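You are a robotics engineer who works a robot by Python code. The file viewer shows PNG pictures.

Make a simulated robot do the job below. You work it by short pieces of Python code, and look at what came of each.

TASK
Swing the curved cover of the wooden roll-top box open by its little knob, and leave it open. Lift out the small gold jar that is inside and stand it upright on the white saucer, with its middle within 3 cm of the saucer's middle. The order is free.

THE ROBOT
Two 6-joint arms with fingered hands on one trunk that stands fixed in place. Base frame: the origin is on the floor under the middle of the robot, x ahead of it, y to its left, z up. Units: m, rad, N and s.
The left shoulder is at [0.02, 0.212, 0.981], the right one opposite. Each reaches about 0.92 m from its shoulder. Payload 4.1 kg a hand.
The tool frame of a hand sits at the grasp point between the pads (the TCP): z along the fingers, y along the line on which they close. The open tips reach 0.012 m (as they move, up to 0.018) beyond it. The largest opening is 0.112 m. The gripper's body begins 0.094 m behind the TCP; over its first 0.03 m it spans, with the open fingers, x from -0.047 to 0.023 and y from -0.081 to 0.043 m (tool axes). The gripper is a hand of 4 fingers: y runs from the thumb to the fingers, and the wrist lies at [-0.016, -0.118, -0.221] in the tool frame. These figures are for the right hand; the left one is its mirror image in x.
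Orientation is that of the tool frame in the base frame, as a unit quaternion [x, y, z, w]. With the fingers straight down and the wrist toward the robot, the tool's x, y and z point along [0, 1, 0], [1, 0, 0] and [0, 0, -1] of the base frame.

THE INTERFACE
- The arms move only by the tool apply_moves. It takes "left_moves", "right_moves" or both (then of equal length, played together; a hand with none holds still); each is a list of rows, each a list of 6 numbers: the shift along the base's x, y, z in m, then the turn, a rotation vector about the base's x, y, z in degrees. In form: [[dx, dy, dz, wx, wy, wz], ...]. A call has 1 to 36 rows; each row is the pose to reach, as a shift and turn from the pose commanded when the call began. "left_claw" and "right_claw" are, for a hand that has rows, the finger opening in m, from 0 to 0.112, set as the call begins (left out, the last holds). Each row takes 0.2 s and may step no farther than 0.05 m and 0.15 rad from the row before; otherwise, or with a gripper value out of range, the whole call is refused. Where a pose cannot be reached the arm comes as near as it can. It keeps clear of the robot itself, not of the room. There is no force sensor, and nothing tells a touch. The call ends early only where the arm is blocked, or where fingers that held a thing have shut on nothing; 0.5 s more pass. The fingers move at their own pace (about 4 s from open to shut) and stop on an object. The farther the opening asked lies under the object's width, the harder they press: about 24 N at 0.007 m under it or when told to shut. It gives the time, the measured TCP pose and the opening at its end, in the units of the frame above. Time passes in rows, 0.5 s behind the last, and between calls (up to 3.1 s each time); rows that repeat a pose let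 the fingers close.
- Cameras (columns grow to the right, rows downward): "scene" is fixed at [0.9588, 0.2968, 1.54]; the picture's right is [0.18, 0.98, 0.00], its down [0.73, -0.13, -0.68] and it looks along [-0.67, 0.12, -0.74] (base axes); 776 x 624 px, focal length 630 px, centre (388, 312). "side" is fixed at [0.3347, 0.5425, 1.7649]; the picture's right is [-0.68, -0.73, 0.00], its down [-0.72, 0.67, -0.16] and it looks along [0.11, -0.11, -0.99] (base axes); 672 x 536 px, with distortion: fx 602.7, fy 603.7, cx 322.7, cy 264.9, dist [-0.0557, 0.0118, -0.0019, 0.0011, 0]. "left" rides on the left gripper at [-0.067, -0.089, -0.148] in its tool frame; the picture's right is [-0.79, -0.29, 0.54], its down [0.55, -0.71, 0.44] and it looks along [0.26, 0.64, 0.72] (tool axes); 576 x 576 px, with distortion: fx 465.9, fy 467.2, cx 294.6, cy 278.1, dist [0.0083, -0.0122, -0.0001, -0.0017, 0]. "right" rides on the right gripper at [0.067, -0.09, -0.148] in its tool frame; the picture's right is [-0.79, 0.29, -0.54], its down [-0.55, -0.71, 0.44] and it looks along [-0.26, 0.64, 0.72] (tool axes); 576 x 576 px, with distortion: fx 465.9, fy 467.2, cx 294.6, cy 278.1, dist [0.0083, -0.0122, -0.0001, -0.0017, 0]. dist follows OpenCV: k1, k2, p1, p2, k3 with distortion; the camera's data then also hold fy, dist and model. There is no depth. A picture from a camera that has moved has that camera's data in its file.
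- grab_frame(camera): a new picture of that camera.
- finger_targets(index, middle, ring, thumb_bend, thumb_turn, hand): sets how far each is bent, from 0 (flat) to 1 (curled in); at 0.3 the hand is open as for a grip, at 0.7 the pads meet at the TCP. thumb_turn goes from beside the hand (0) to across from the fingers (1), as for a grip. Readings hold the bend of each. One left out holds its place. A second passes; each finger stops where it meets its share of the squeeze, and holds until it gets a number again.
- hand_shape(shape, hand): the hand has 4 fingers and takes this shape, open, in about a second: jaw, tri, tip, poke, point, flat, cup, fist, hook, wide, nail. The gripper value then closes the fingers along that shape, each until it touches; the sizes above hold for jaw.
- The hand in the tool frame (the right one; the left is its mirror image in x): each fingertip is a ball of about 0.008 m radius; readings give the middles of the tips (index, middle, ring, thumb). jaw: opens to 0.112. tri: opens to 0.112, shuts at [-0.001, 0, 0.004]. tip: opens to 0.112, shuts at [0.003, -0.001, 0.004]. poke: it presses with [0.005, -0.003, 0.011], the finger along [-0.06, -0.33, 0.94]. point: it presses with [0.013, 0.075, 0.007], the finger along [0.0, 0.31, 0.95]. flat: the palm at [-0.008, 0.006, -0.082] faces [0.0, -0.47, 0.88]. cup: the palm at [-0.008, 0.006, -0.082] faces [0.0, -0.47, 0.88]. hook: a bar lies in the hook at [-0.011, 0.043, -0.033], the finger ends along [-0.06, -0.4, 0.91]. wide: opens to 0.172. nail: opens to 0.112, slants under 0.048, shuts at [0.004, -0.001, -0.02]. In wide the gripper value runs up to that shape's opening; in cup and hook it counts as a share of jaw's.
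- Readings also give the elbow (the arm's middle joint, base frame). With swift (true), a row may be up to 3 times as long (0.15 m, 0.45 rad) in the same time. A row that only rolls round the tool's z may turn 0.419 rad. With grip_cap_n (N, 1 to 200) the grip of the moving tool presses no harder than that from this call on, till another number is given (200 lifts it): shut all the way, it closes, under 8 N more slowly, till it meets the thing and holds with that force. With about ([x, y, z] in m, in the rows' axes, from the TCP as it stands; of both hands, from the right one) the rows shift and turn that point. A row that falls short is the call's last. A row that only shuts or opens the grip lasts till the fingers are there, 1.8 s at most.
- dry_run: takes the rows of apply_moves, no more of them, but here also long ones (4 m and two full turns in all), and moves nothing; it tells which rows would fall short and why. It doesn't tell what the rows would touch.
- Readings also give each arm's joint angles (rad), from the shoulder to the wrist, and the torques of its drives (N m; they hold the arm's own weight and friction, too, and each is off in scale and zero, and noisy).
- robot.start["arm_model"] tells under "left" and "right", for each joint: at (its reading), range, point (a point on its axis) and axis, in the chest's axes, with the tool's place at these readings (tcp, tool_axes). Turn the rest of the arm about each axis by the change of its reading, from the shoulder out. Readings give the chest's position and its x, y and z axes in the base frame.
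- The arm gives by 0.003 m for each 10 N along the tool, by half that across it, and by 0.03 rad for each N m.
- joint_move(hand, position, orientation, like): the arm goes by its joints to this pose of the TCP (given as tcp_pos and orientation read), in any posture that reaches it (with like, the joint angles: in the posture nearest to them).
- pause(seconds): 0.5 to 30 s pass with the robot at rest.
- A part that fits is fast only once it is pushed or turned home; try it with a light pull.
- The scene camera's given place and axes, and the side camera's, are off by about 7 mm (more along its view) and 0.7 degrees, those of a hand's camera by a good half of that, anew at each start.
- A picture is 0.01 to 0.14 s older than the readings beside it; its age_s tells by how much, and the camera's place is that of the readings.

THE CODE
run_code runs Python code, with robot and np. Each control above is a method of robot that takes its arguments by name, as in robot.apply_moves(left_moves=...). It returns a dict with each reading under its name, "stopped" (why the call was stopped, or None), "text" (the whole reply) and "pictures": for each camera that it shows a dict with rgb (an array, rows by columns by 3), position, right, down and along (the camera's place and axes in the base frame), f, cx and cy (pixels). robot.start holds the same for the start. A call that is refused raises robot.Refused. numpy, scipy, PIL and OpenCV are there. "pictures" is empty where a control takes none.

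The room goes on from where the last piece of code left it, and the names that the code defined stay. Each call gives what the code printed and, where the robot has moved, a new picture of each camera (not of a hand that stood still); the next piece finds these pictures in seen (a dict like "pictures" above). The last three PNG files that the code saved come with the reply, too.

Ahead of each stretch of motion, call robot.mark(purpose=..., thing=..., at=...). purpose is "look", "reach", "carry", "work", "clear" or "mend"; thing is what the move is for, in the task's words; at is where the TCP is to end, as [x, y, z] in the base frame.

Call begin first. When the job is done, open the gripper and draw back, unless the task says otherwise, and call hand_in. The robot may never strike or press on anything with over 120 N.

Request:
begin()

```text
The code runs in /workdir/runs/start0.
time_s: 0.0
left_tcp_pos: [0.2034, 0.5711, 1.1359]
left_orientation: [0.402, 0.916, 0.0, 0.0]
left_width: 0.1115
left_shape: jaw
left_bend: [0.3, 0.3, 0.3, 0.3, 0.97]
left_fingertips: [[-0.0115, 0.0627, 0.0038], [0.0106, 0.064, 0.0044], [0.0336, 0.064, -0.0002], [-0.0004, -0.0642, 0.0021]]
left_joint angles: [0.679, -0.403, 0.0, 1.824, -0.314, 0.853, 0.073]
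left_joint torques: [0.1, -7.66, 0.69, -6.1, -0.68, -1.45, -0.01]
left_elbow: [-0.0673, 0.2713, 1.3408]
right_tcp_pos: [0.4721, 0.1354, 1.0303]
right_orientation: [0.402, 0.916, 0.002, 0.0]
right_width: 0.1116
right_shape: jaw
right_bend: [0.3, 0.3, 0.3, 0.3, 0.97]
right_fingertips: [[0.0127, 0.0629, 0.004], [-0.0106, 0.0636, 0.004], [-0.0335, 0.0643, -0.0001], [0.0002, -0.064, 0.0022]]
right_joint angles: [-0.833, 0.595, 0.0, 1.642, -0.499, 0.559, 0.384]
right_joint torques: [-4.92, -13.61, -1.22, -7.75, -0.67, -0.98, 0.02]
right_elbow: [0.1792, -0.1463, 1.3137]
chest position: [0.0005, 0.0005, 0.9813]
chest axes: [[1.0, 0.0, 0.0], [0.0, 1.0, 0.0], [0.0, 0.0, 1.0]]
at 0 s; pictures: scene, right, left, side
```

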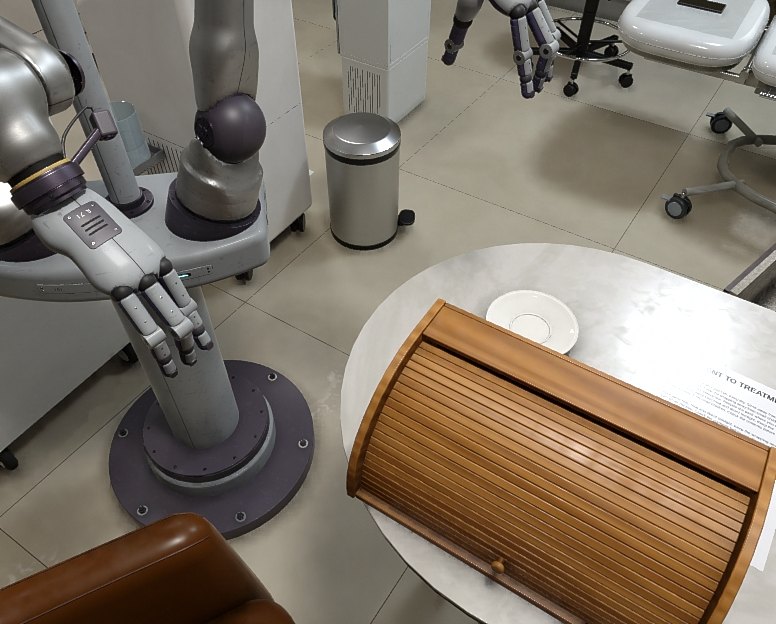

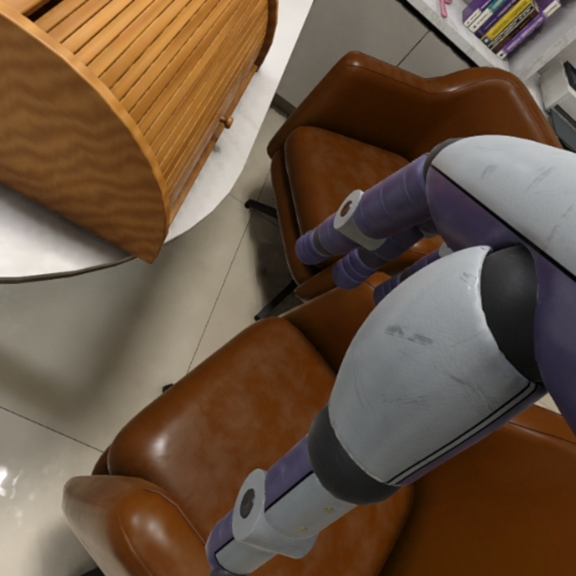

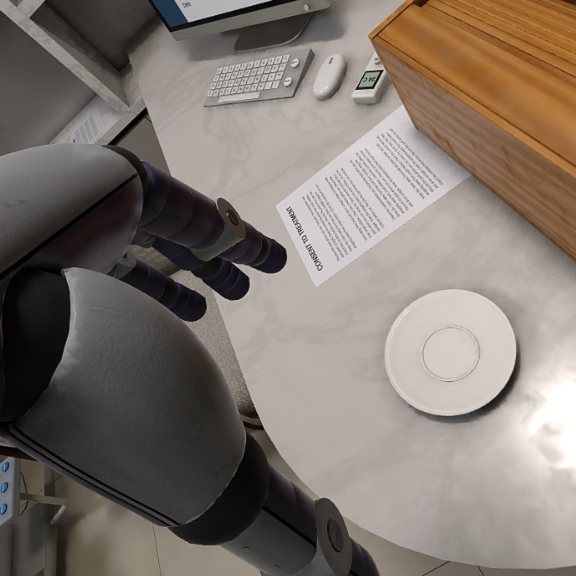

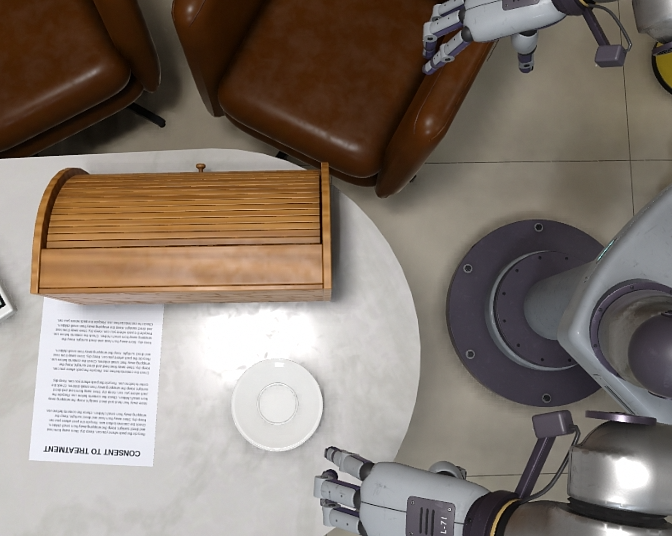

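```python
import numpy as np, cv2, json
from PIL import Image
S=robot.start
print(S.keys())
for k,v in S['pictures'].items():
    print(k,{a:(b if a!='rgb' else b.shape) for a,b in v.items()})
    Image.fromarray(v['rgb']).save(f's0_{k}.png')
print(json.dumps(S['arm_model'],default=str))
print(S['text'])
print([m for m in dir(robot) if not m.startswith('_')])
```

```text
dict_keys(['stopped', 'text', 'time_s', 'left_tcp_pos', 'left_orientation', 'left_width', 'left_shape', 'left_bend', 'left_fingertips', 'left_joint angles', 'left_joint torques', 'left_elbow', 'right_tcp_pos', 'right_orientation', 'right_width', 'right_shape', 'right_bend', 'right_fingertips', 'right_joint angles', 'right_joint torques', 'right_elbow', 'chest position', 'chest axes', 'pictures', 'arm_model'])
scene {'position': array([0.9588, 0.2968, 1.54  ]), 'right': array([0.1757, 0.9844, 0.    ]), 'down': array([ 0.7257, -0.1295, -0.6757]), 'along': array([-0.6652,  0.1187, -0.7372]), 'f': 629.8, 'cx': 388.0, 'cy': 312.0, 'age_s': 0.031, 'rgb': (624, 776, 3)}
right {'position': array([0.3625, 0.1251, 1.1769]), 'right': array([ 0.7473, -0.3892,  0.5387]), 'down': array([-0.1487, -0.888 , -0.4353]), 'along': array([ 0.6477,  0.2452, -0.7213]), 'f': 465.9, 'cx': 294.6, 'cy': 278.1, 'fy': 467.2, 'dist': array([ 0.0083, -0.0122, -0.0001, -0.0017,  0.    ]), 'model': 'radial', 'age_s': 0.02, 'rgb': (576, 576, 3)}
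left {'position': array([0.1817, 0.46  , 1.2834]), 'right': array([ 0.3261, -0.7772, -0.5381]), 'down': array([-0.8972, -0.0753, -0.4351]), 'along': array([ 0.2977,  0.6247, -0.7219]), 'f': 465.9, 'cx': 294.6, 'cy': 278.1, 'fy': 467.2, 'dist': array([ 0.0083, -0.0122, -0.0001, -0.0017,  0.    ]), 'model': 'radial', 'age_s': 0.027, 'rgb': (576, 576, 3)}
side {'position': array([0.3347, 0.5425, 1.7649]), 'right': array([-0.6828, -0.7306,  0.    ]), 'down': array([-0.7215,  0.6744, -0.1569]), 'along': array([ 0.1146, -0.1071, -0.9876]), 'f': 602.7, 'cx': 322.7, 'cy': 264.9, 'fy': 603.7, 'dist': array([-0.0557,  0.0118, -0.0019,  0.0011,  0.    ]), 'model': 'radial', 'age_s': 0.035, 'rgb': (536, 672, 3)}
{"left": {"at": [0.67823, -0.40282, 0.0, 1.82422, -0.31486, 0.85312, 0.07278], "range": [[-2.25147, 2.25147], [-1.46608, 2.05949], [0.0, 0.0], [0.03491, 2.56563], [-2.86234, 2.86234], [-2.00713, 2.00713], [-3.00197, 3.00197]], "point": [[0.02, 0.1566, -0.1514], [0.02, 0.2119, 0.0], [-0.0141, 0.2213, 0.1059], [-0.0676, 0.2679, 0.3592], [-0.0026, 0.334, 0.3876], [0.1048, 0.5034, 0.3764], [0.1358, 0.5319, 0.3205]], "axis": [[0.0, 0.3429, 0.9394], [-0.6274, 0.7315, -0.267], [0.0, 0.0, 0.0], [-0.6274, 0.7315, -0.267], [-0.7701, -0.6338, 0.0729], [-0.6324, 0.7734, 0.0437], [-0.443, -0.4074, 0.7986]], "slides": [false, false, false, false, false, false, false], "tcp": [0.203, 0.5713, 0.155], "tool_axes": [[-0.677, 0.736, -0.0001], [0.736, 0.677, 0.0], [0.0001, 0.0, -1.0]]}, "right": {"at": [-0.83252, 0.59428, 0.0, 1.64218, -0.49847, 0.5592, 0.3845], "range": [[-2.25147, 2.25147], [-1.46608, 2.05949], [0.0, 0.0], [0.03491, 2.56563], [-2.86234, 2.86234], [-2.00713, 2.00713], [-3.00197, 3.00197]], "point": [[0.02, -0.1566, -0.1514], [0.02, -0.2119, 0.0], [0.0621, -0.2002, 0.1028], [0.1805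, -0.145, 0.3311], [0.2432, -0.0711, 0.3294], [0.3974, 0.0437, 0.2708], [0.4283, 0.0723, 0.2149]], "axis": [[0.0, 0.3429, -0.9394], [-0.7396, 0.6322, 0.2308], [0.0, 0.0, 0.0], [-0.7396, 0.6322, 0.2308], [0.5293, 0.7582, -0.3808], [-0.8484, 0.4791, -0.2253], [0.4425, 0.408, -0.7986]], "slides": [false, false, false, false, false, false, false], "tcp": [0.4731, 0.136, 0.0494], "tool_axes": [[-0.6774, 0.7356, 0.0004], [0.7356, 0.6774, 0.0001], [-0.0002, 0.0004, -1.0]]}}
time_s: 0.0
left_tcp_pos: [0.2034, 0.5711, 1.1359]
left_orientation: [0.402, 0.916, 0.0, 0.0]
left_width: 0.1115
left_shape: jaw
left_bend: [0.3, 0.3, 0.3, 0.3, 0.97]
left_fingertips: [[-0.0115, 0.0627, 0.0038], [0.0106, 0.064, 0.0044], [0.0336, 0.064, -0.0002], [-0.0004, -0.0642, 0.0021]]
left_joint angles: [0.679, -0.403, 0.0, 1.824, -0.314, 0.853, 0.073]
left_joint torques: [0.1, -7.66, 0.69, -6.1, -0.68, -1.45, -0.01]
left_elbow: [-0.0673, 0.2713, 1.3408]
right_tcp_pos: [0.4721, 0.1354, 1.0303]
right_orientation: [0.402, 0.916, 0.002, 0.0]
right_width: 0.1116
right_shape: jaw
right_bend: [0.3, 0.3, 0.3, 0.3, 0.97]
right_fingertips: [[0.0127, 0.0629, 0.004], [-0.0106, 0.0636, 0.004], [-0.0335, 0.0643, -0.0001], [0.0002, -0.064, 0.0022]]
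right_joint angles: [-0.833, 0.595, 0.0, 1.642, -0.499, 0.559, 0.384]
right_joint torques: [-4.92, -13.61, -1.22, -7.75, -0.67, -0.98, 0.02]
right_elbow: [0.1792, -0.1463, 1.3137]
chest position: [0.0005, 0.0005, 0.9813]
chest axes: [[1.0, 0.0, 0.0], [0.0, 1.0, 0.0], [0.0, 0.0, 1.0]]
['Refused', 'start']
at 0 s; pictures: s0_right.png, s0_left.png, s0_side.png
```

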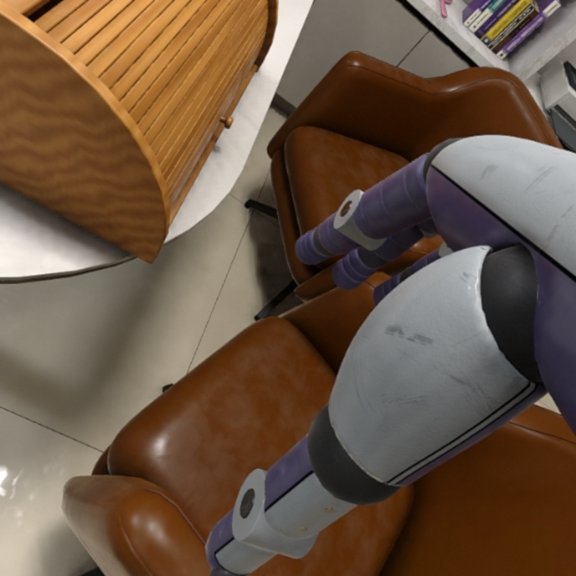

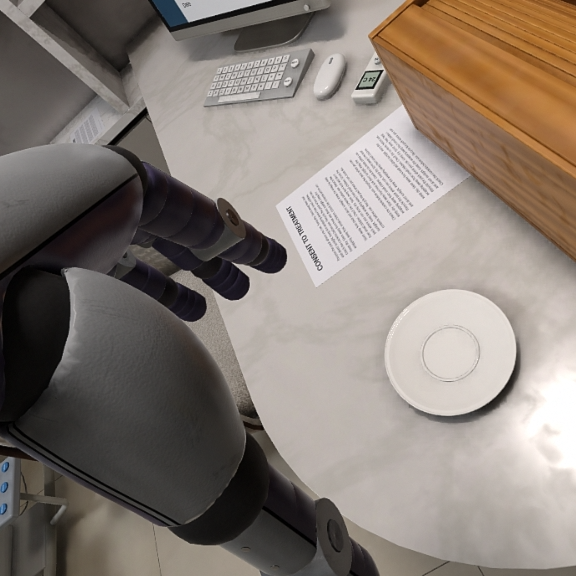

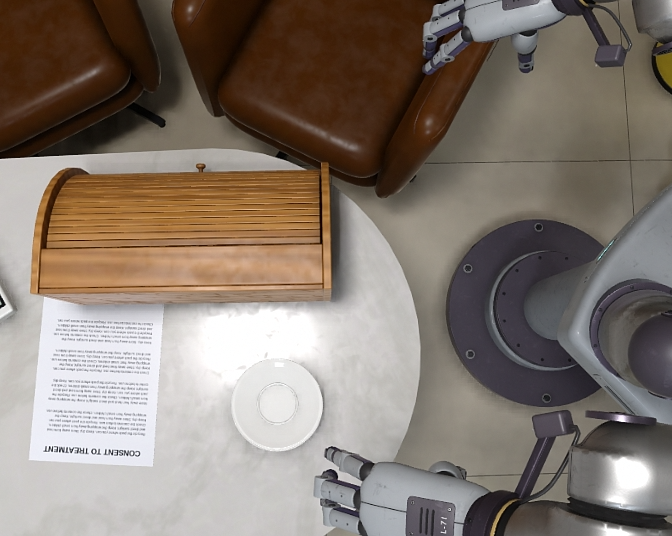

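```python
from scipy.spatial.transform import Rotation as R
from scipy.optimize import least_squares
P0=dict(S['pictures'])
def Kd(c):
    K=np.array([[c['f'],0,c['cx']],[0,c.get('fy',c['f']),c['cy']],[0,0,1.]])
    d=np.array(c.get('dist',np.zeros(5)),float)
    return K,d
def Rc(c): return np.stack([c['right'],c['down'],c['along']],1)
def ray(c,uv):
    K,d=Kd(c)
    p=cv2.undistortPoints(np.array([[uv]],float),K,d)[0,0]
    v=Rc(c)@np.array([p[0],p[1],1]); return np.array(c['position']),v/np.linalg.norm(v)
def proj(c,X):
    K,d=Kd(c)
    X=np.atleast_2d(X).astype(float)
    Y=(X-c['position'])@np.linalg.inv(Rc(c)).T
    uv,_=cv2.projectPoints(Y,np.zeros(3),np.zeros(3),K,d)
    return uv[:,0]
def tri(obs):
    A=np.zeros((3,3));b=np.zeros(3)
    for c,uv in obs:
        o,v=ray(c,uv);M=np.eye(3)-np.outer(v,v);A+=M;b+=M@o
    X=np.linalg.solve(A,b)
    return X,[np.round(proj(c,X)[0]-uv,1) for c,uv in obs]
def onz(c,uv,z):
    o,v=ray(c,uv);return o+v*(z-o[2])/v[2]
def crop(c,box,s,name=None,grid=20,pts=None):
    x0,y0,x1,y1=box
    im=c['rgb'] if isinstance(c,dict) else c
    a=cv2.resize(np.ascontiguousarray(im[y0:y1,x0:x1]),None,fx=s,fy=s,interpolation=cv2.INTER_CUBIC)
    if grid:
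        for x in range(-(-x0//grid)*grid,x1,grid):
            X=int((x-x0+.5)*s);cv2.line(a,(X,0),(X,8),(0,255,255),1);cv2.putText(a,str(x),(X-12,20),0,.35,(0,255,255),1)
        for y in range(-(-y0//grid)*grid,y1,grid):
            Y=int((y-y0+.5)*s);cv2.line(a,(0,Y),(8,Y),(0,255,255),1);cv2.putText(a,str(y),(10,Y+4),0,.35,(0,255,255),1)
    if pts is not None:
        for p in pts:
            cv2.circle(a,(int((p[0]-x0+.5)*s),int((p[1]-y0+.5)*s)),2,(0,255,0),-1)
    if name: Image.fromarray(a).save(name)
    return a
crop(P0['scene'],(330,270,776,624),2.5,'a.png')
crop(P0['side'],(10,140,350,320),3.5,'b.png')
crop(P0['right'],(0,0,320,300),3.5,'c.png')
```

```text
at 0 s; pictures: a.png, b.png, c.png
```

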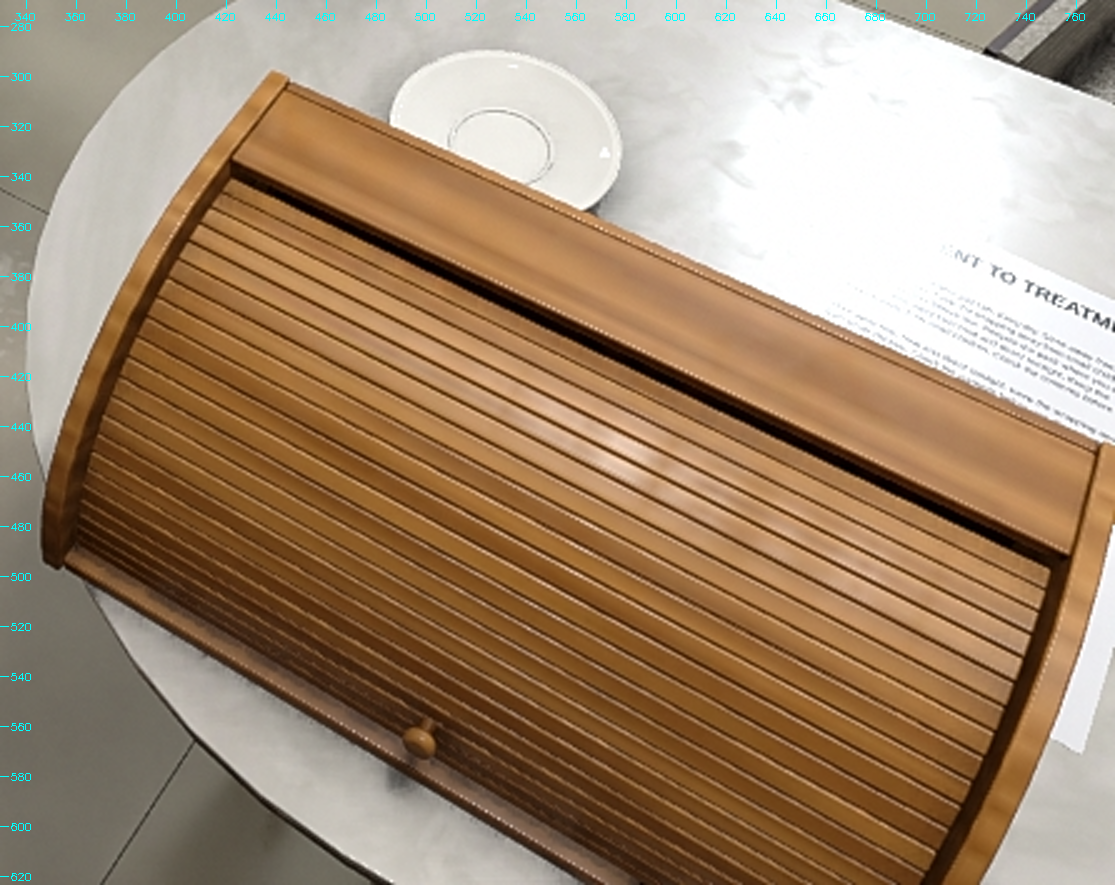

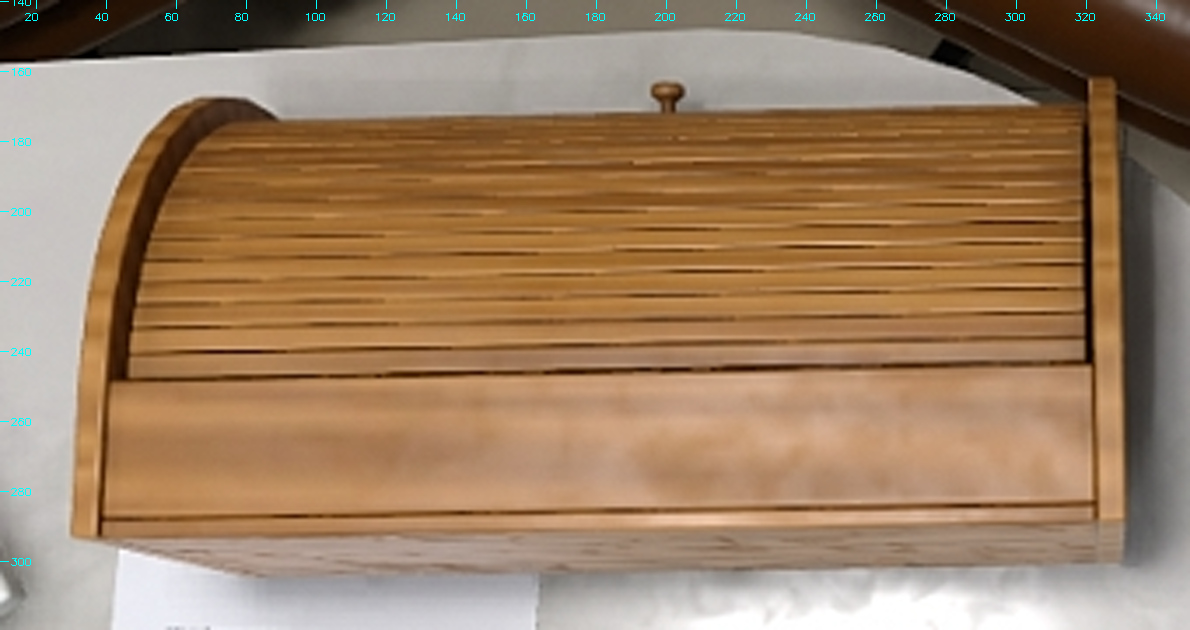

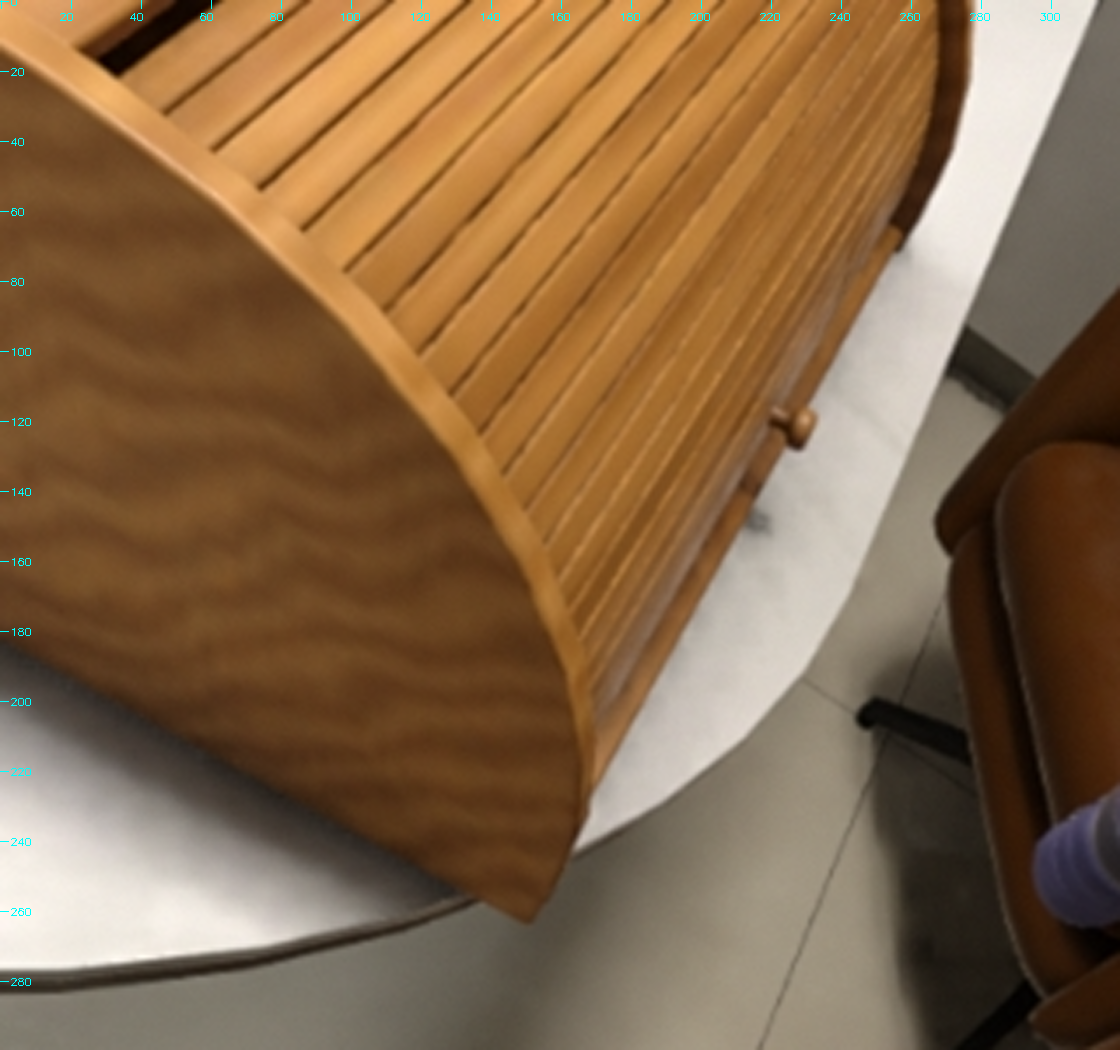

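```python
np.set_printoptions(precision=4,suppress=True,linewidth=160)
sc,sd,cr,cl=P0['scene'],P0['side'],P0['right'],P0['left']
print('knob',tri([(sc,(497.3,566.7)),(sd,(200.2,165.7)),(cr,(228.3,121.7))]))
print('knob sc/sd',tri([(sc,(497.3,566.7)),(sd,(200.2,165.7))]))
print('top front near',tri([(sc,(422.5,333.5)),(sd,(321.3,244))]))
print('top front far',tri([(sc,(757.5,491)),(sd,(41,248.3))]))
print('top back near outer',tri([(sc,(438.5,298)),(sd,(330.8,288))]))
print('top back far inner',tri([(sc,(770,447)),(sd,(38.5,293))]))
print('saucer',tri([(sc,(530,329)),(sd,(278,403)),(cl,(450.5,353.5))]))
print('paper corner',tri([(sd,(153.5,466.5)),(cl,(316,287))]))
print('paper corner2',tri([(sd,(29,460)),(cl,(276,207))]))
crop(sc,(470,540,530,600),14,'a.png',10)
crop(sd,(180,150,220,190),20,'b.png',10)
crop(cr,(200,95,260,155),14,'c.png',10)
```

```text
knob (array([0.7082, 0.4724, 0.7972]), [array([1.1, 0. ]), array([0.9, 0.5]), array([1.1, 0.3])])
knob sc/sd (array([0.7088, 0.4719, 0.7985]), [array([1. , 0.2]), array([ 0.7, -0.2])])
top front near (array([0.4542, 0.4323, 0.9314]), [array([0.7, 0.1]), array([ 0.6, -0.3])])
top front far (array([0.7245, 0.7304, 0.9284]), [array([-0.4, -0. ]), array([-0.3,  0. ])])
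top back near outer (array([0.3995, 0.4656, 0.9343]), [array([0.5, 0.1]), array([ 0.5, -0.2])])
top back far inner (array([0.6781, 0.7746, 0.9262]), [array([-0.9, -0.1]), array([-0.7,  0.1])])
saucer (array([0.3291, 0.6475, 0.7543]), [array([0.1, 0.2]), array([0.4, 4. ]), array([ 4.4, -3.3])])
paper corner (array([0.3922, 0.8647, 0.7579]), [array([0.2, 4. ]), array([ 3.3, -2.6])])
paper corner2 (array([0.5402, 1.0151, 0.7509]), [array([-0.1,  4.3]), array([ 3. , -2.4])])
at 0 s; pictures: a.png, b.png, c.png
```

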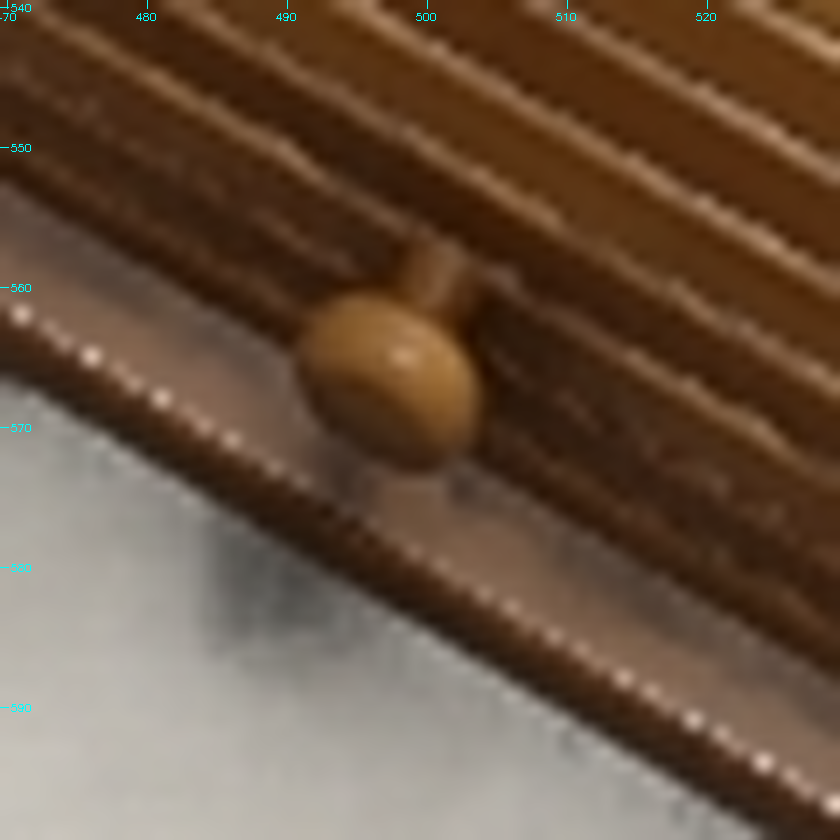

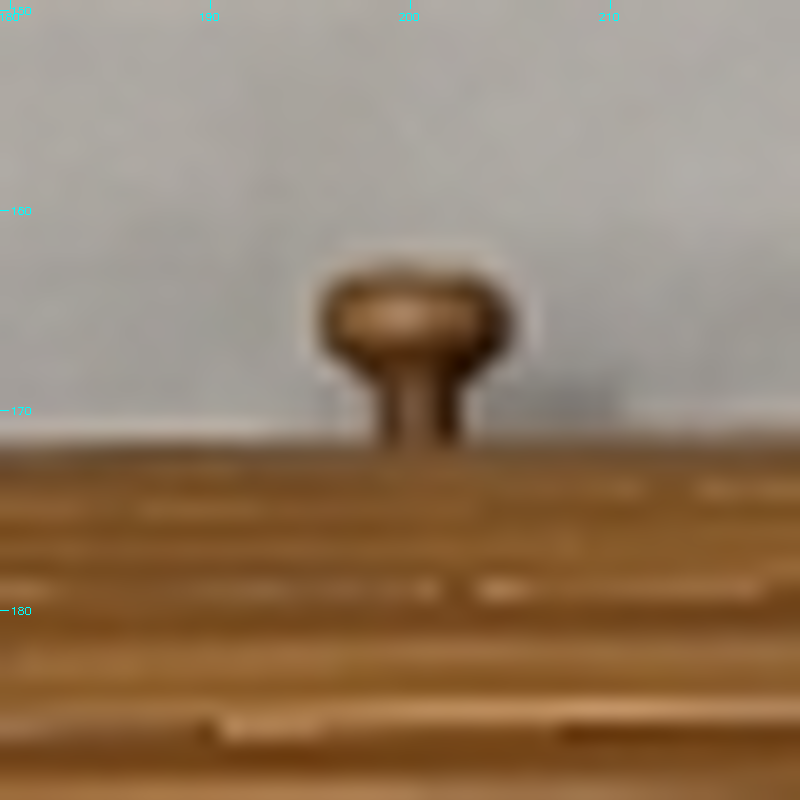

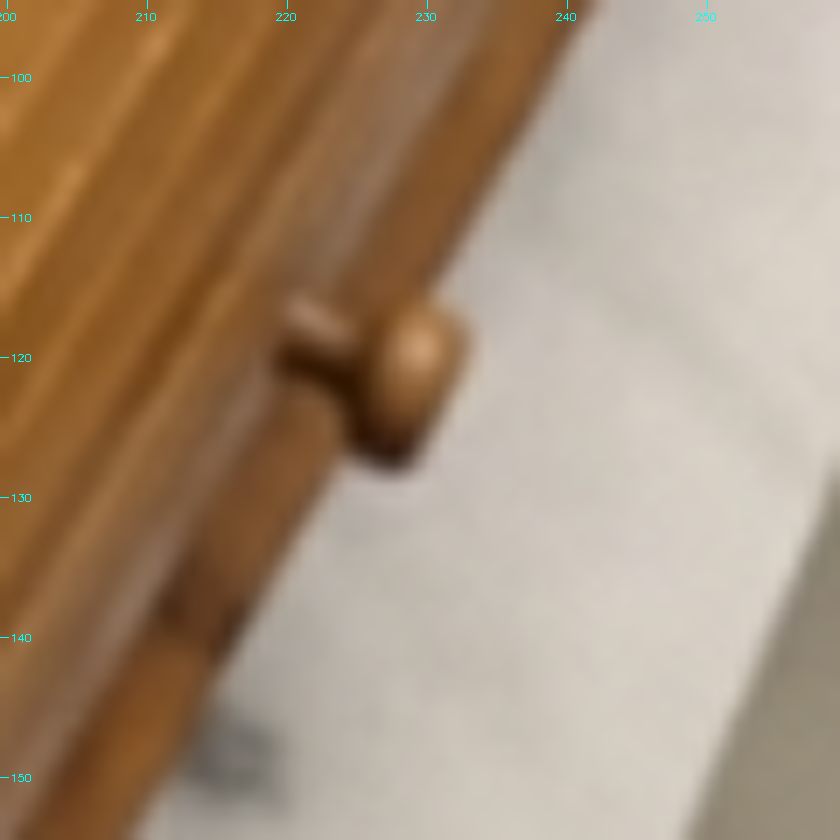

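```python
def tips(r,h):
    Rm=R.from_quat(r[h+'_orientation']).as_matrix()
    return np.array(r[h+'_tcp_pos'])+np.array(r[h+'_fingertips'])@Rm.T
tr,tl=tips(S,'right'),tips(S,'left')
for n,c in P0.items(): print(n,proj(c,tr).round(1).tolist(),proj(c,tl).round(1).tolist())
a=crop(sc,(140,300,230,390),6,None,10,proj(sc,tr)); b=crop(sc,(430,20,570,110),6,None,10,proj(sc,tl))
Image.fromarray(np.hstack([a,b])).save('a.png')
a=crop(sd,(410,0,550,90),6,None,10,proj(sd,tr)); b=crop(sd,(300,440,480,530),6,None,10,proj(sd,tl))
Image.fromarray(np.hstack([a,b])).save('b.png')
a=crop(cr,(280,200,420,320),5,None,10,proj(cr,tr)); b=crop(cl,(160,210,300,330),5,None,10,proj(cl,tl))
Image.fromarray(np.hstack([a,b])).save('c.png')
```

```text
scene [[211.0, 345.4], [194.4, 359.6], [176.5, 371.7], [125.6, 298.7]] [[529.2, 97.8], [538.3, 91.7], [547.3, 81.4], [450.9, 64.8]]
right [[304.9, 253.1], [343.1, 279.5], [384.1, 300.7], [224.6, 561.8]] [[23172.3, 31301.0], [39219.8, 51682.1], [94026.5, 122267.7], [-105632203206.0, -97678638865.9]]
left [[-5459.4, 2318.3], [-9891.0, 4040.1], [-19751.0, 8058.3], [-13074807.2, 2069500.6]] [[280.6, 250.9], [245.3, 275.2], [204.2, 296.8], [359.5, 549.4]]
side [[429.3, 74.1], [429.5, 57.7], [430.3, 40.2], [525.8, 72.3]] [[329.8, 458.9], [326.9, 480.9], [325.2, 505.3], [453.9, 479.6]]
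at 0 s; pictures: a.png, b.png, c.png
```

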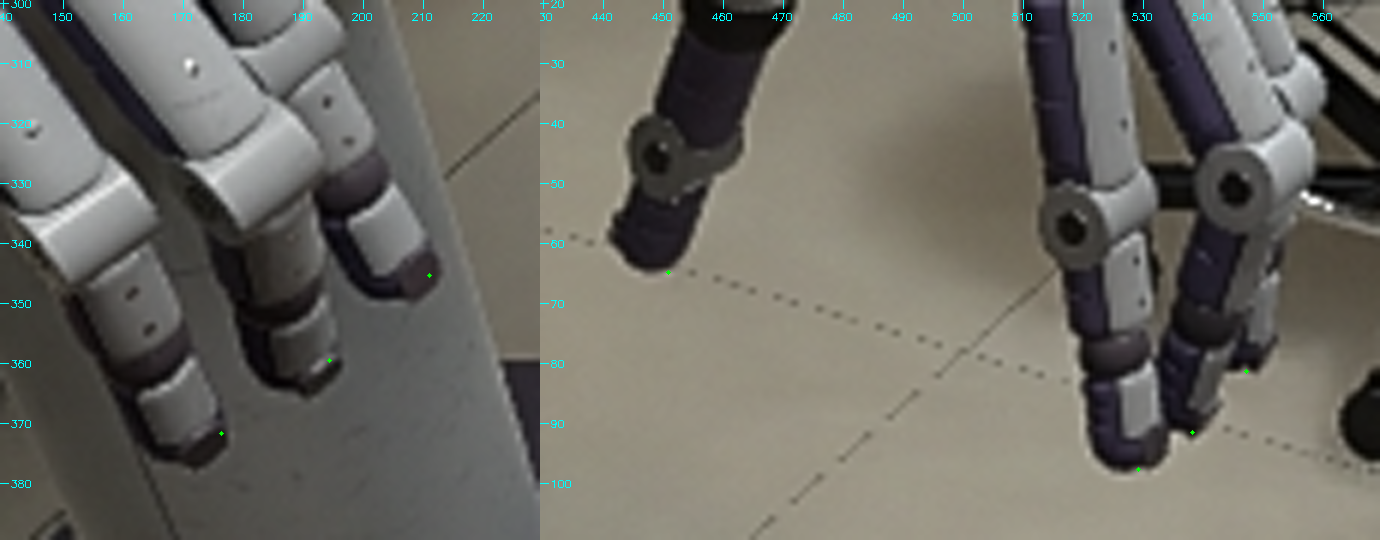

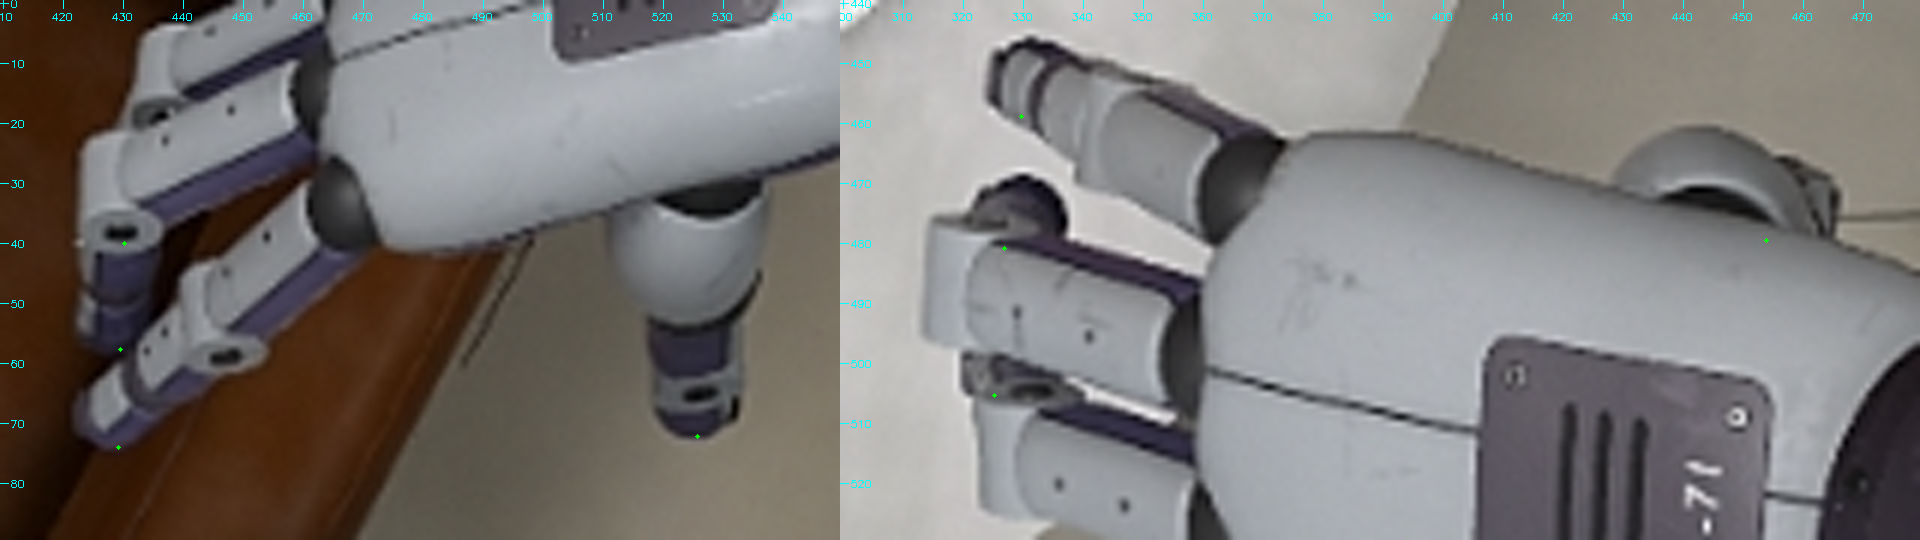

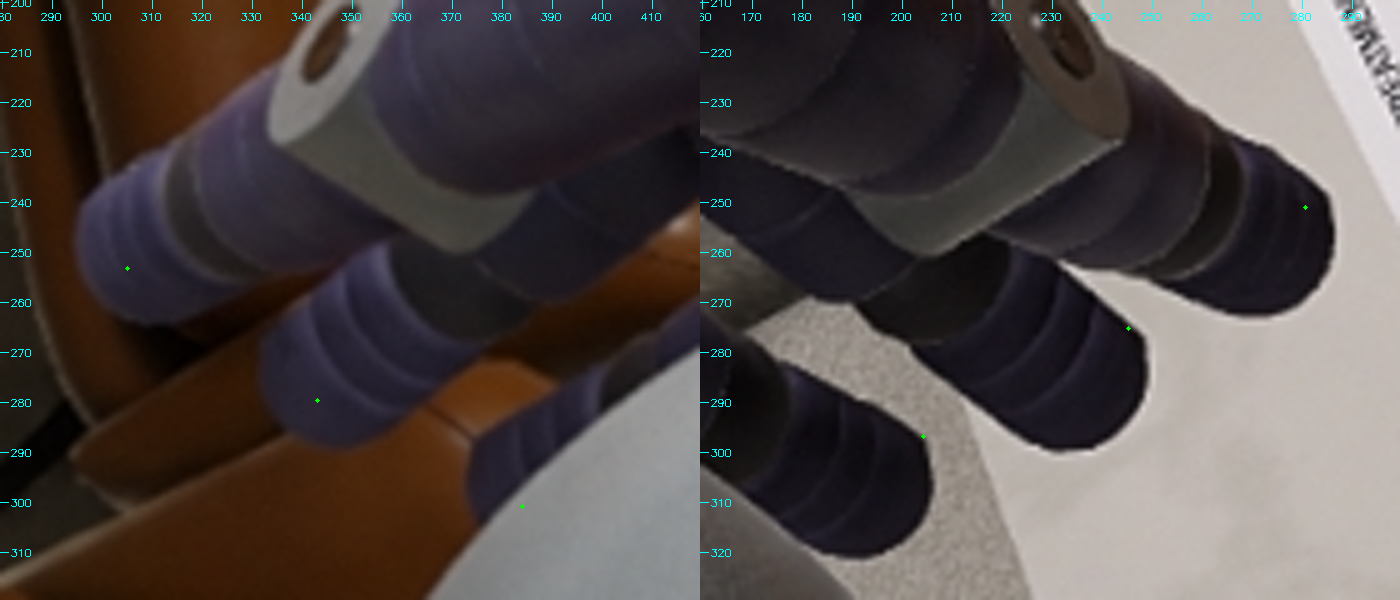

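```python
crop(cl,(350,0,576,280),4,'a.png',20)
crop(cl,(370,270,540,440),5,'b.png',20)
a=crop(sc,(335,450,395,510),10,None,10);b=crop(sd,(300,140,360,200),10,None,10)
c=crop(sc,(405,285,465,345),10,None,10);d=crop(sd,(290,235,350,295+0),10,None,10)
Image.fromarray(np.vstack([np.hstack([a,b]),np.hstack([c,d])])).save('c.png')
```

```text
at 0 s; pictures: a.png, b.png, c.png
```

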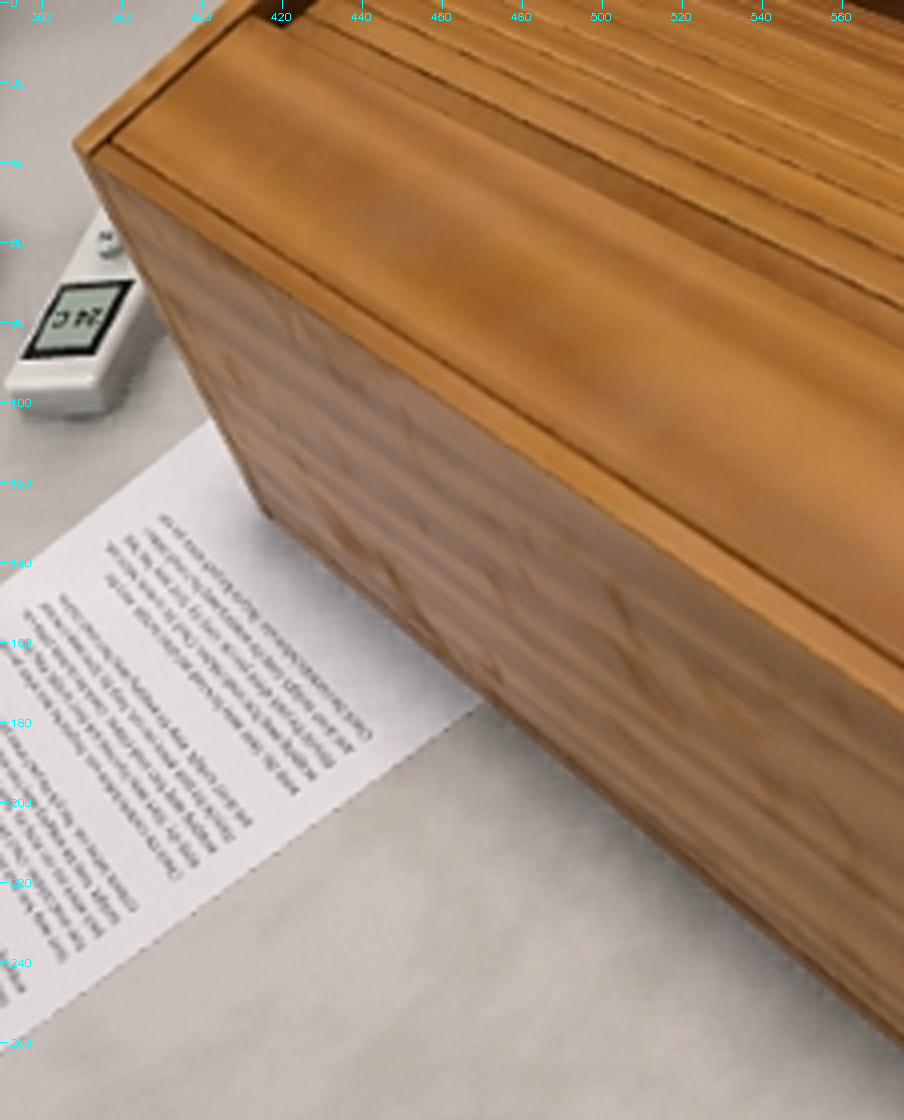

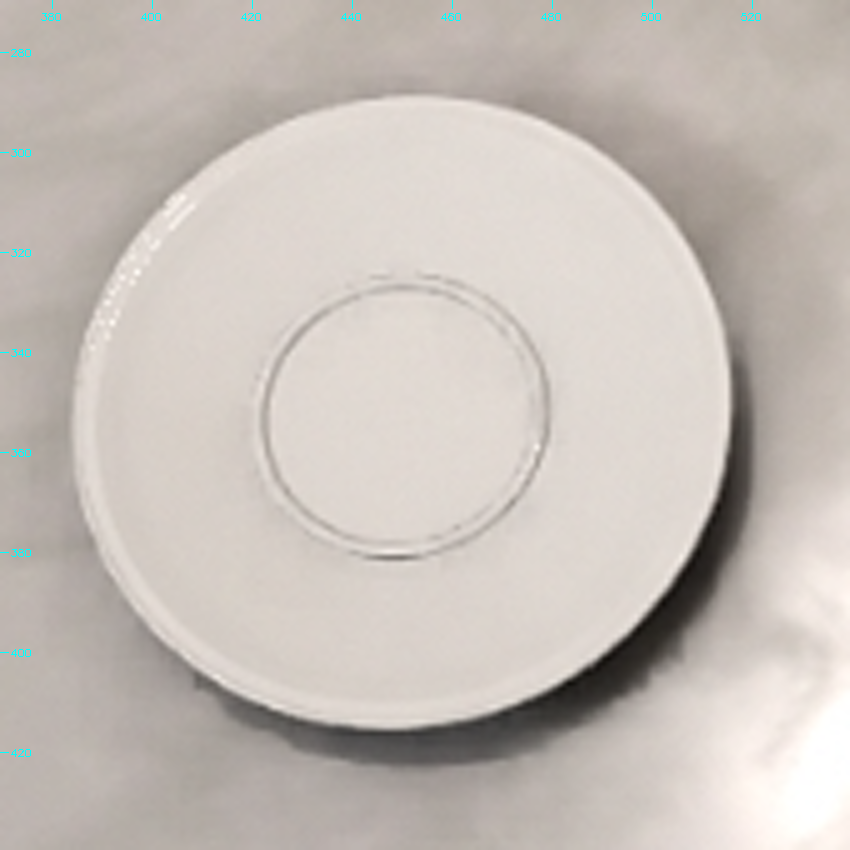

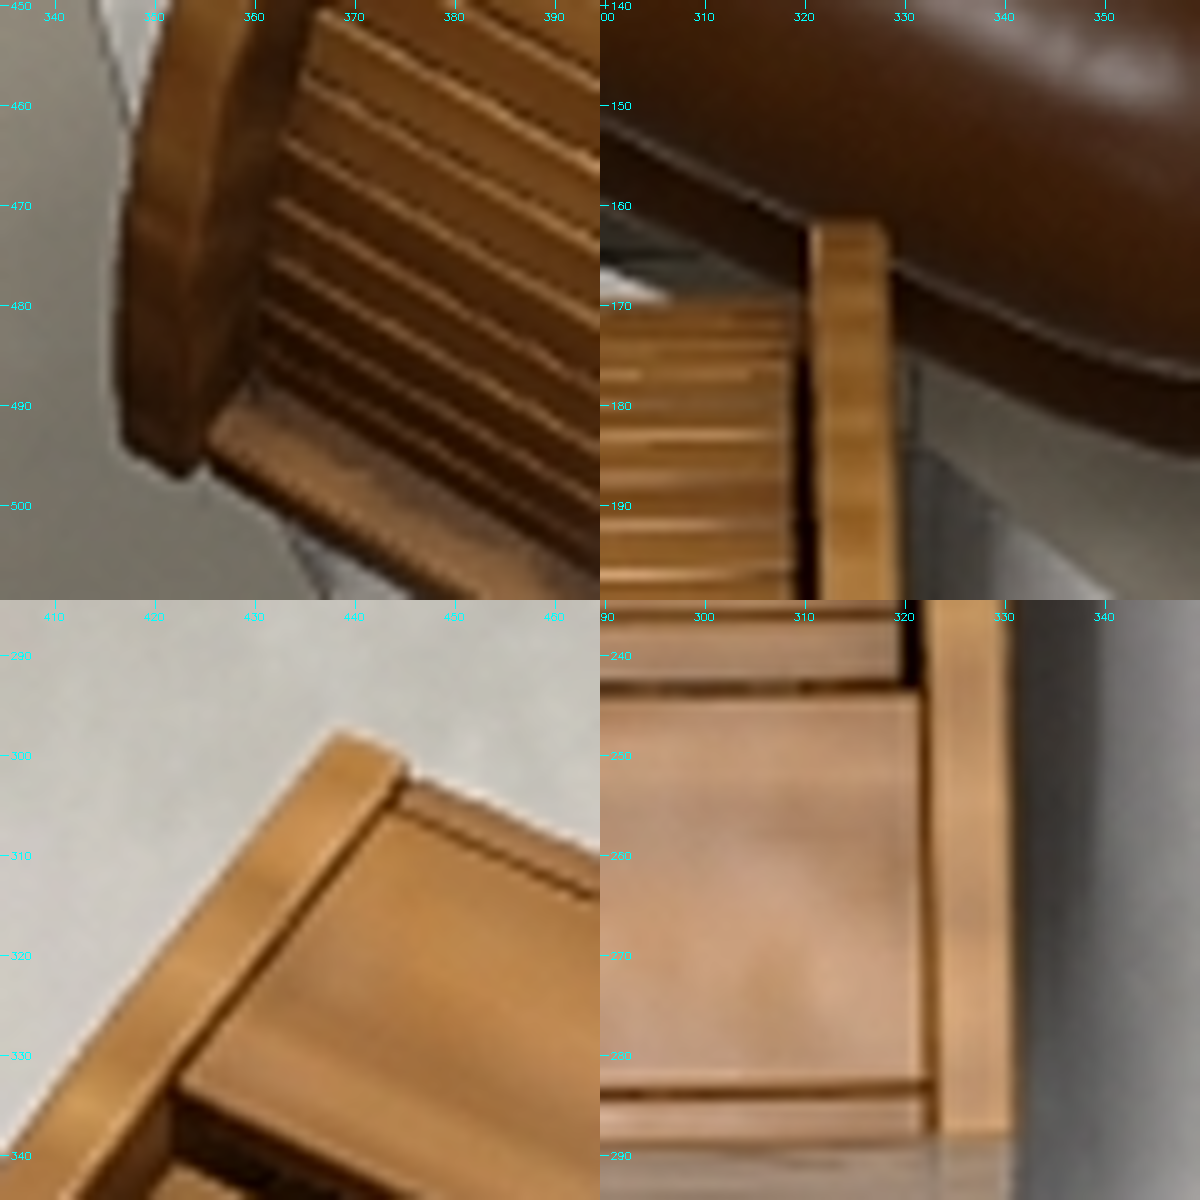

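```python
def corr(c,p):
    # p: rotvec (cam axes, rad), shift (cam axes)
    c=dict(c);M=Rc(c);U,_,Vt=np.linalg.svd(M);M=U@Vt
    M2=M@R.from_rotvec(p[:3]).as_matrix()
    c['position']=np.array(c['position'])+M@p[3:]
    c['right'],c['down'],c['along']=M2.T
    return c
names=['scene','side','right','left']
known=[('scene',sc,tr[0],(205.5,342.5)),('scene',sc,tr[1],(188.5,358)),('scene',sc,tr[2],(169.5,370)),
('scene',sc,tl[0],(527,91.3)),('scene',sc,tl[1],(537,85.5)),('scene',sc,tl[3],(448,58.5)),
('side',sd,tr[0],(428.5,68)),('side',sd,tr[1],(428.7,52)),('side',sd,tr[3],(525.3,66)),('side',sd,tl[0],(331.5,453.3)),('side',sd,tl[1],(329.5,476)),
('right',cr,tr[0],(311,248.5)),('right',cr,tr[1],(348,273.5)),('right',cr,tr[2],(389,294)),
('left',cl,tl[0],(270.3,256.5)),('left',cl,tl[1],(232.5,283.5)),('left',cl,tl[2],(190.5,305))]
def boxpts(b):
    x,y,yaw,zt,H,L,t,d1,d2,df,kn,kz,ku=b
    u=np.array([np.cos(yaw),np.sin(yaw),0]);n=np.array([np.sin(yaw),-np.cos(yaw),0]);z=np.array([0,0,1.])
    O=np.array([x,y,zt]) # under the middle of the top board's front edge
    f=lambda a,b_,c:O+a*u+b_*n+c*z
    return dict(A=f(-L/2,0,H),B=f(L/2,0,H),C=f(-L/2-t,-d2,H),D=f(L/2,-d1,H),E=f(L/2+t,-d2,H),F=f(L/2+t,-d2,0),G=f(-L/2-t,df,0),H=f(-L/2-t,-d2,0),I=f(-L/2,-d1,H),K=f(ku,kn,kz))
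bobs=[('scene',sc,'A',(422.2,333.3)),('side',sd,'A',(321.7,243.6)),('scene',sc,'B',(757.5,491)),('side',sd,'B',(41,248.3)),('left',cl,'B',(412.5,3.5)),
('scene',sc,'C',(438.3,297.3)),('side',sd,'C',(331,288)),('left',cl,'D',(376.5,36)),('side',sd,'D',(39,288.3)),('left',cl,'E',(367.7,35.7)),('side',sd,'E',(30,293)),
('left',cl,'F',(414.5,127.5)),('right',cr,'G',(151,263)),('scene',sc,'G',(346.7,493.7)),('side',sd,'H',(330.3,300.5)),('scene',sc,'I',(443.6,305)),('side',sd,'I',(322.7,283.2)),
('scene',sc,'K',(497.3,566.8)),('side',sd,'K',(200.3,165.7)),('right',cr,'K',(228.4,121.9))]
fobs=[[('scene',sc,(530,328.5)),('side',sd,(278,403)),('left',cl,(449.7,352.4))],[('side',sd,(153.5,466.5)),('left',cl,(316,287))],[('side',sd,(29,460)),('left',cl,(276,207))]]
def res(p):
    C={n:p[6*i:6*i+6] for i,n in enumerate(names)};r=[]
    for n in names:
        s=1 if n in('scene','side') else .6
        r+=list(C[n][:3]/np.radians(.5*s))+list(C[n][3:]/(np.array([.004,.004,.007])*s))
    for n,c,X,uv in known: r+=list((proj(corr(c,C[n]),X)[0]-uv)/(1.2 if n in('scene','side') else 2))
    bp=boxpts(p[24:37])
    for n,c,k,uv in bobs: r+=list((proj(corr(c,C[n]),bp[k])[0]-uv)/.8)
    for i,o in enumerate(fobs):
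        X=p[37+3*i:40+3*i]
        for n,c,uv in o: r+=list((proj(corr(c,C[n]),X)[0]-uv)/.8)
        if i>0: r.append((X[2]-p[27])/.001)
    return np.array(r)
p0=np.r_[np.zeros(24),.589,.581,.834,.75,.18,.40,.012,.055,.06,.17,.16,.045,0,.33,.647,.755,.39,.865,.75,.54,1.01,.75]
o=least_squares(res,p0,x_scale=.01)
p=o.x;CC={n:p[6*i:6*i+6] for i,n in enumerate(names)}
for n in names: print(n,np.degrees(CC[n][:3]),CC[n][3:])
sg=np.sqrt(np.diag(np.linalg.inv(o.jac.T@o.jac)))
print(p[24:37],np.degrees(p[26]));print(sg[24:37]);print(p[37:]);print(o.fun.round(1));print(boxpts(p[24:37]))
```

```text
scene [-0.3993  0.1679  0.0426] [ 0.002  -0.0014  0.0081]
side [-0.2336 -0.0356  0.4281] [-0.0003  0.0026  0.0005]
right [-0.1672 -0.1524  0.0043] [-0.0021  0.0021 -0.0022]
left [0.2292 0.2925 0.178 ] [ 0.004  -0.0024  0.0043]
[ 0.5882  0.5847  0.83    0.7471  0.1766  0.4037  0.0125  0.0573  0.0644  0.1645  0.1619  0.0423 -0.0001] 47.555713038723454
[0.0009 0.0009 0.0023 0.0019 0.0015 0.0012 0.0007 0.0008 0.0007 0.0012 0.001  0.0019 0.0009]
[0.332  0.6502 0.7503 0.3974 0.8702 0.7473 0.5456 1.0169 0.7468]
[-0.8  0.3  0.1  0.5 -0.4  1.2 -0.5 -0.1  0.9 -0.1  0.7  0.1 -0.6 -0.5  0.  -0.9  0.9 -0.5  0.8  1.   0.6  1.7 -1.   1.  -0.4  0.4 -0.3 -0.5  0.4 -0.3  0.3
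  0.5 -0.4  0.2  0.2  0.   0.1  0.4  0.1  0.1  0.  -0.   0.3  0.4 -0.3 -0.1 -0.3 -0.5  0.1  0.2 -0.1  0.5 -0.5  0.5  0.5 -0.7  0.6 -0.4 -0.  -0.6 -0.  -0.5
  0.  -0.3 -0.2  0.   0.1 -0.2 -0.1  0.7  0.5  0.2  0.  -0.3 -0.3 -0.3 -0.   1.1 -0.   0.1  0.3 -0.3 -0.2  0.3  0.2  0.1 -0.2 -0.4  0.4 -0.2 -0.4  0.2  0.
  0.2  0.4  0.2  0.1 -0.2 -0.2 -0.1 -0.3 -0.  -0.   0.1 -0.4 -0.2  0.1  0.5  0.2  0.6  0.3 -0.4 -1.  -0.3]
{'A': array([0.452 , 0.4357, 0.9237]), 'B': array([0.7245, 0.7337, 0.9237]), 'C': array([0.396 , 0.4699, 0.9237]), 'D': array([0.6822, 0.7723, 0.9237]), 'E': array([0.6854, 0.7863, 0.9237]), 'F': array([0.6854, 0.7863, 0.7471]), 'G': array([0.5649, 0.3155, 0.7471]), 'H': array([0.396 , 0.4699, 0.7471]), 'I': array([0.4097, 0.4744, 0.9237]), 'K': array([0.7076, 0.4754, 0.7894])}
at 0 s; pictures: none, as the robot has not moved
```

```python
bx=p[24:37].copy();yaw=bx[2];ZT=bx[3];L=bx[5];tw=bx[6]
U=np.array([np.cos(yaw),np.sin(yaw),0]);N=np.array([np.sin(yaw),-np.cos(yaw),0]);Z=np.array([0,0,1.]);O=np.array([bx[0],bx[1],ZT])
SAUCER=p[37:40].copy()
def B(u,n,z): return O+u*U+n*N+z*Z
def toB(X): return (np.array(X)-O)@np.stack([U,N,Z],1)
def cam(P,n): return corr(P[n],CC[n])
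def rect(c,u,n0=-.08,n1=.2,z0=-.01,z1=.2,s=4000):
    nn,zz=np.meshgrid(np.arange(n0,n1,1/s),np.arange(z1,z0,-1/s))
    X=O+u*U+nn.reshape(-1,1)*N+zz.reshape(-1,1)*Z
    uv=proj(c,X).reshape(nn.shape+(2,)).astype(np.float32)
    a=cv2.remap(c['rgb'],uv[...,0],uv[...,1],cv2.INTER_CUBIC)
    for g in np.arange(-.08,.2,.02):
        x=int((g-n0)*s);cv2.line(a,(x,0),(x,a.shape[0]),(0,200,200),1);cv2.putText(a,'%.2f'%g,(x+2,12),0,.4,(0,255,255),1)
        y=int((z1-g)*s);cv2.line(a,(0,y),(a.shape[1],y),(0,200,200),1);cv2.putText(a,'%.2f'%g,(2,y-2),0,.4,(0,255,255),1)
    return a
Image.fromarray(rect(cam(P0,'right'),-L/2-tw)).save('a.png')
Image.fromarray(rect(cam(P0,'scene'),-L/2+.002)).save('b.png')
Image.fromarray(rect(cam(P0,'scene'),L/2-.002)).save('c.png')
```

```text
at 0 s; pictures: a.png, b.png, c.png
```

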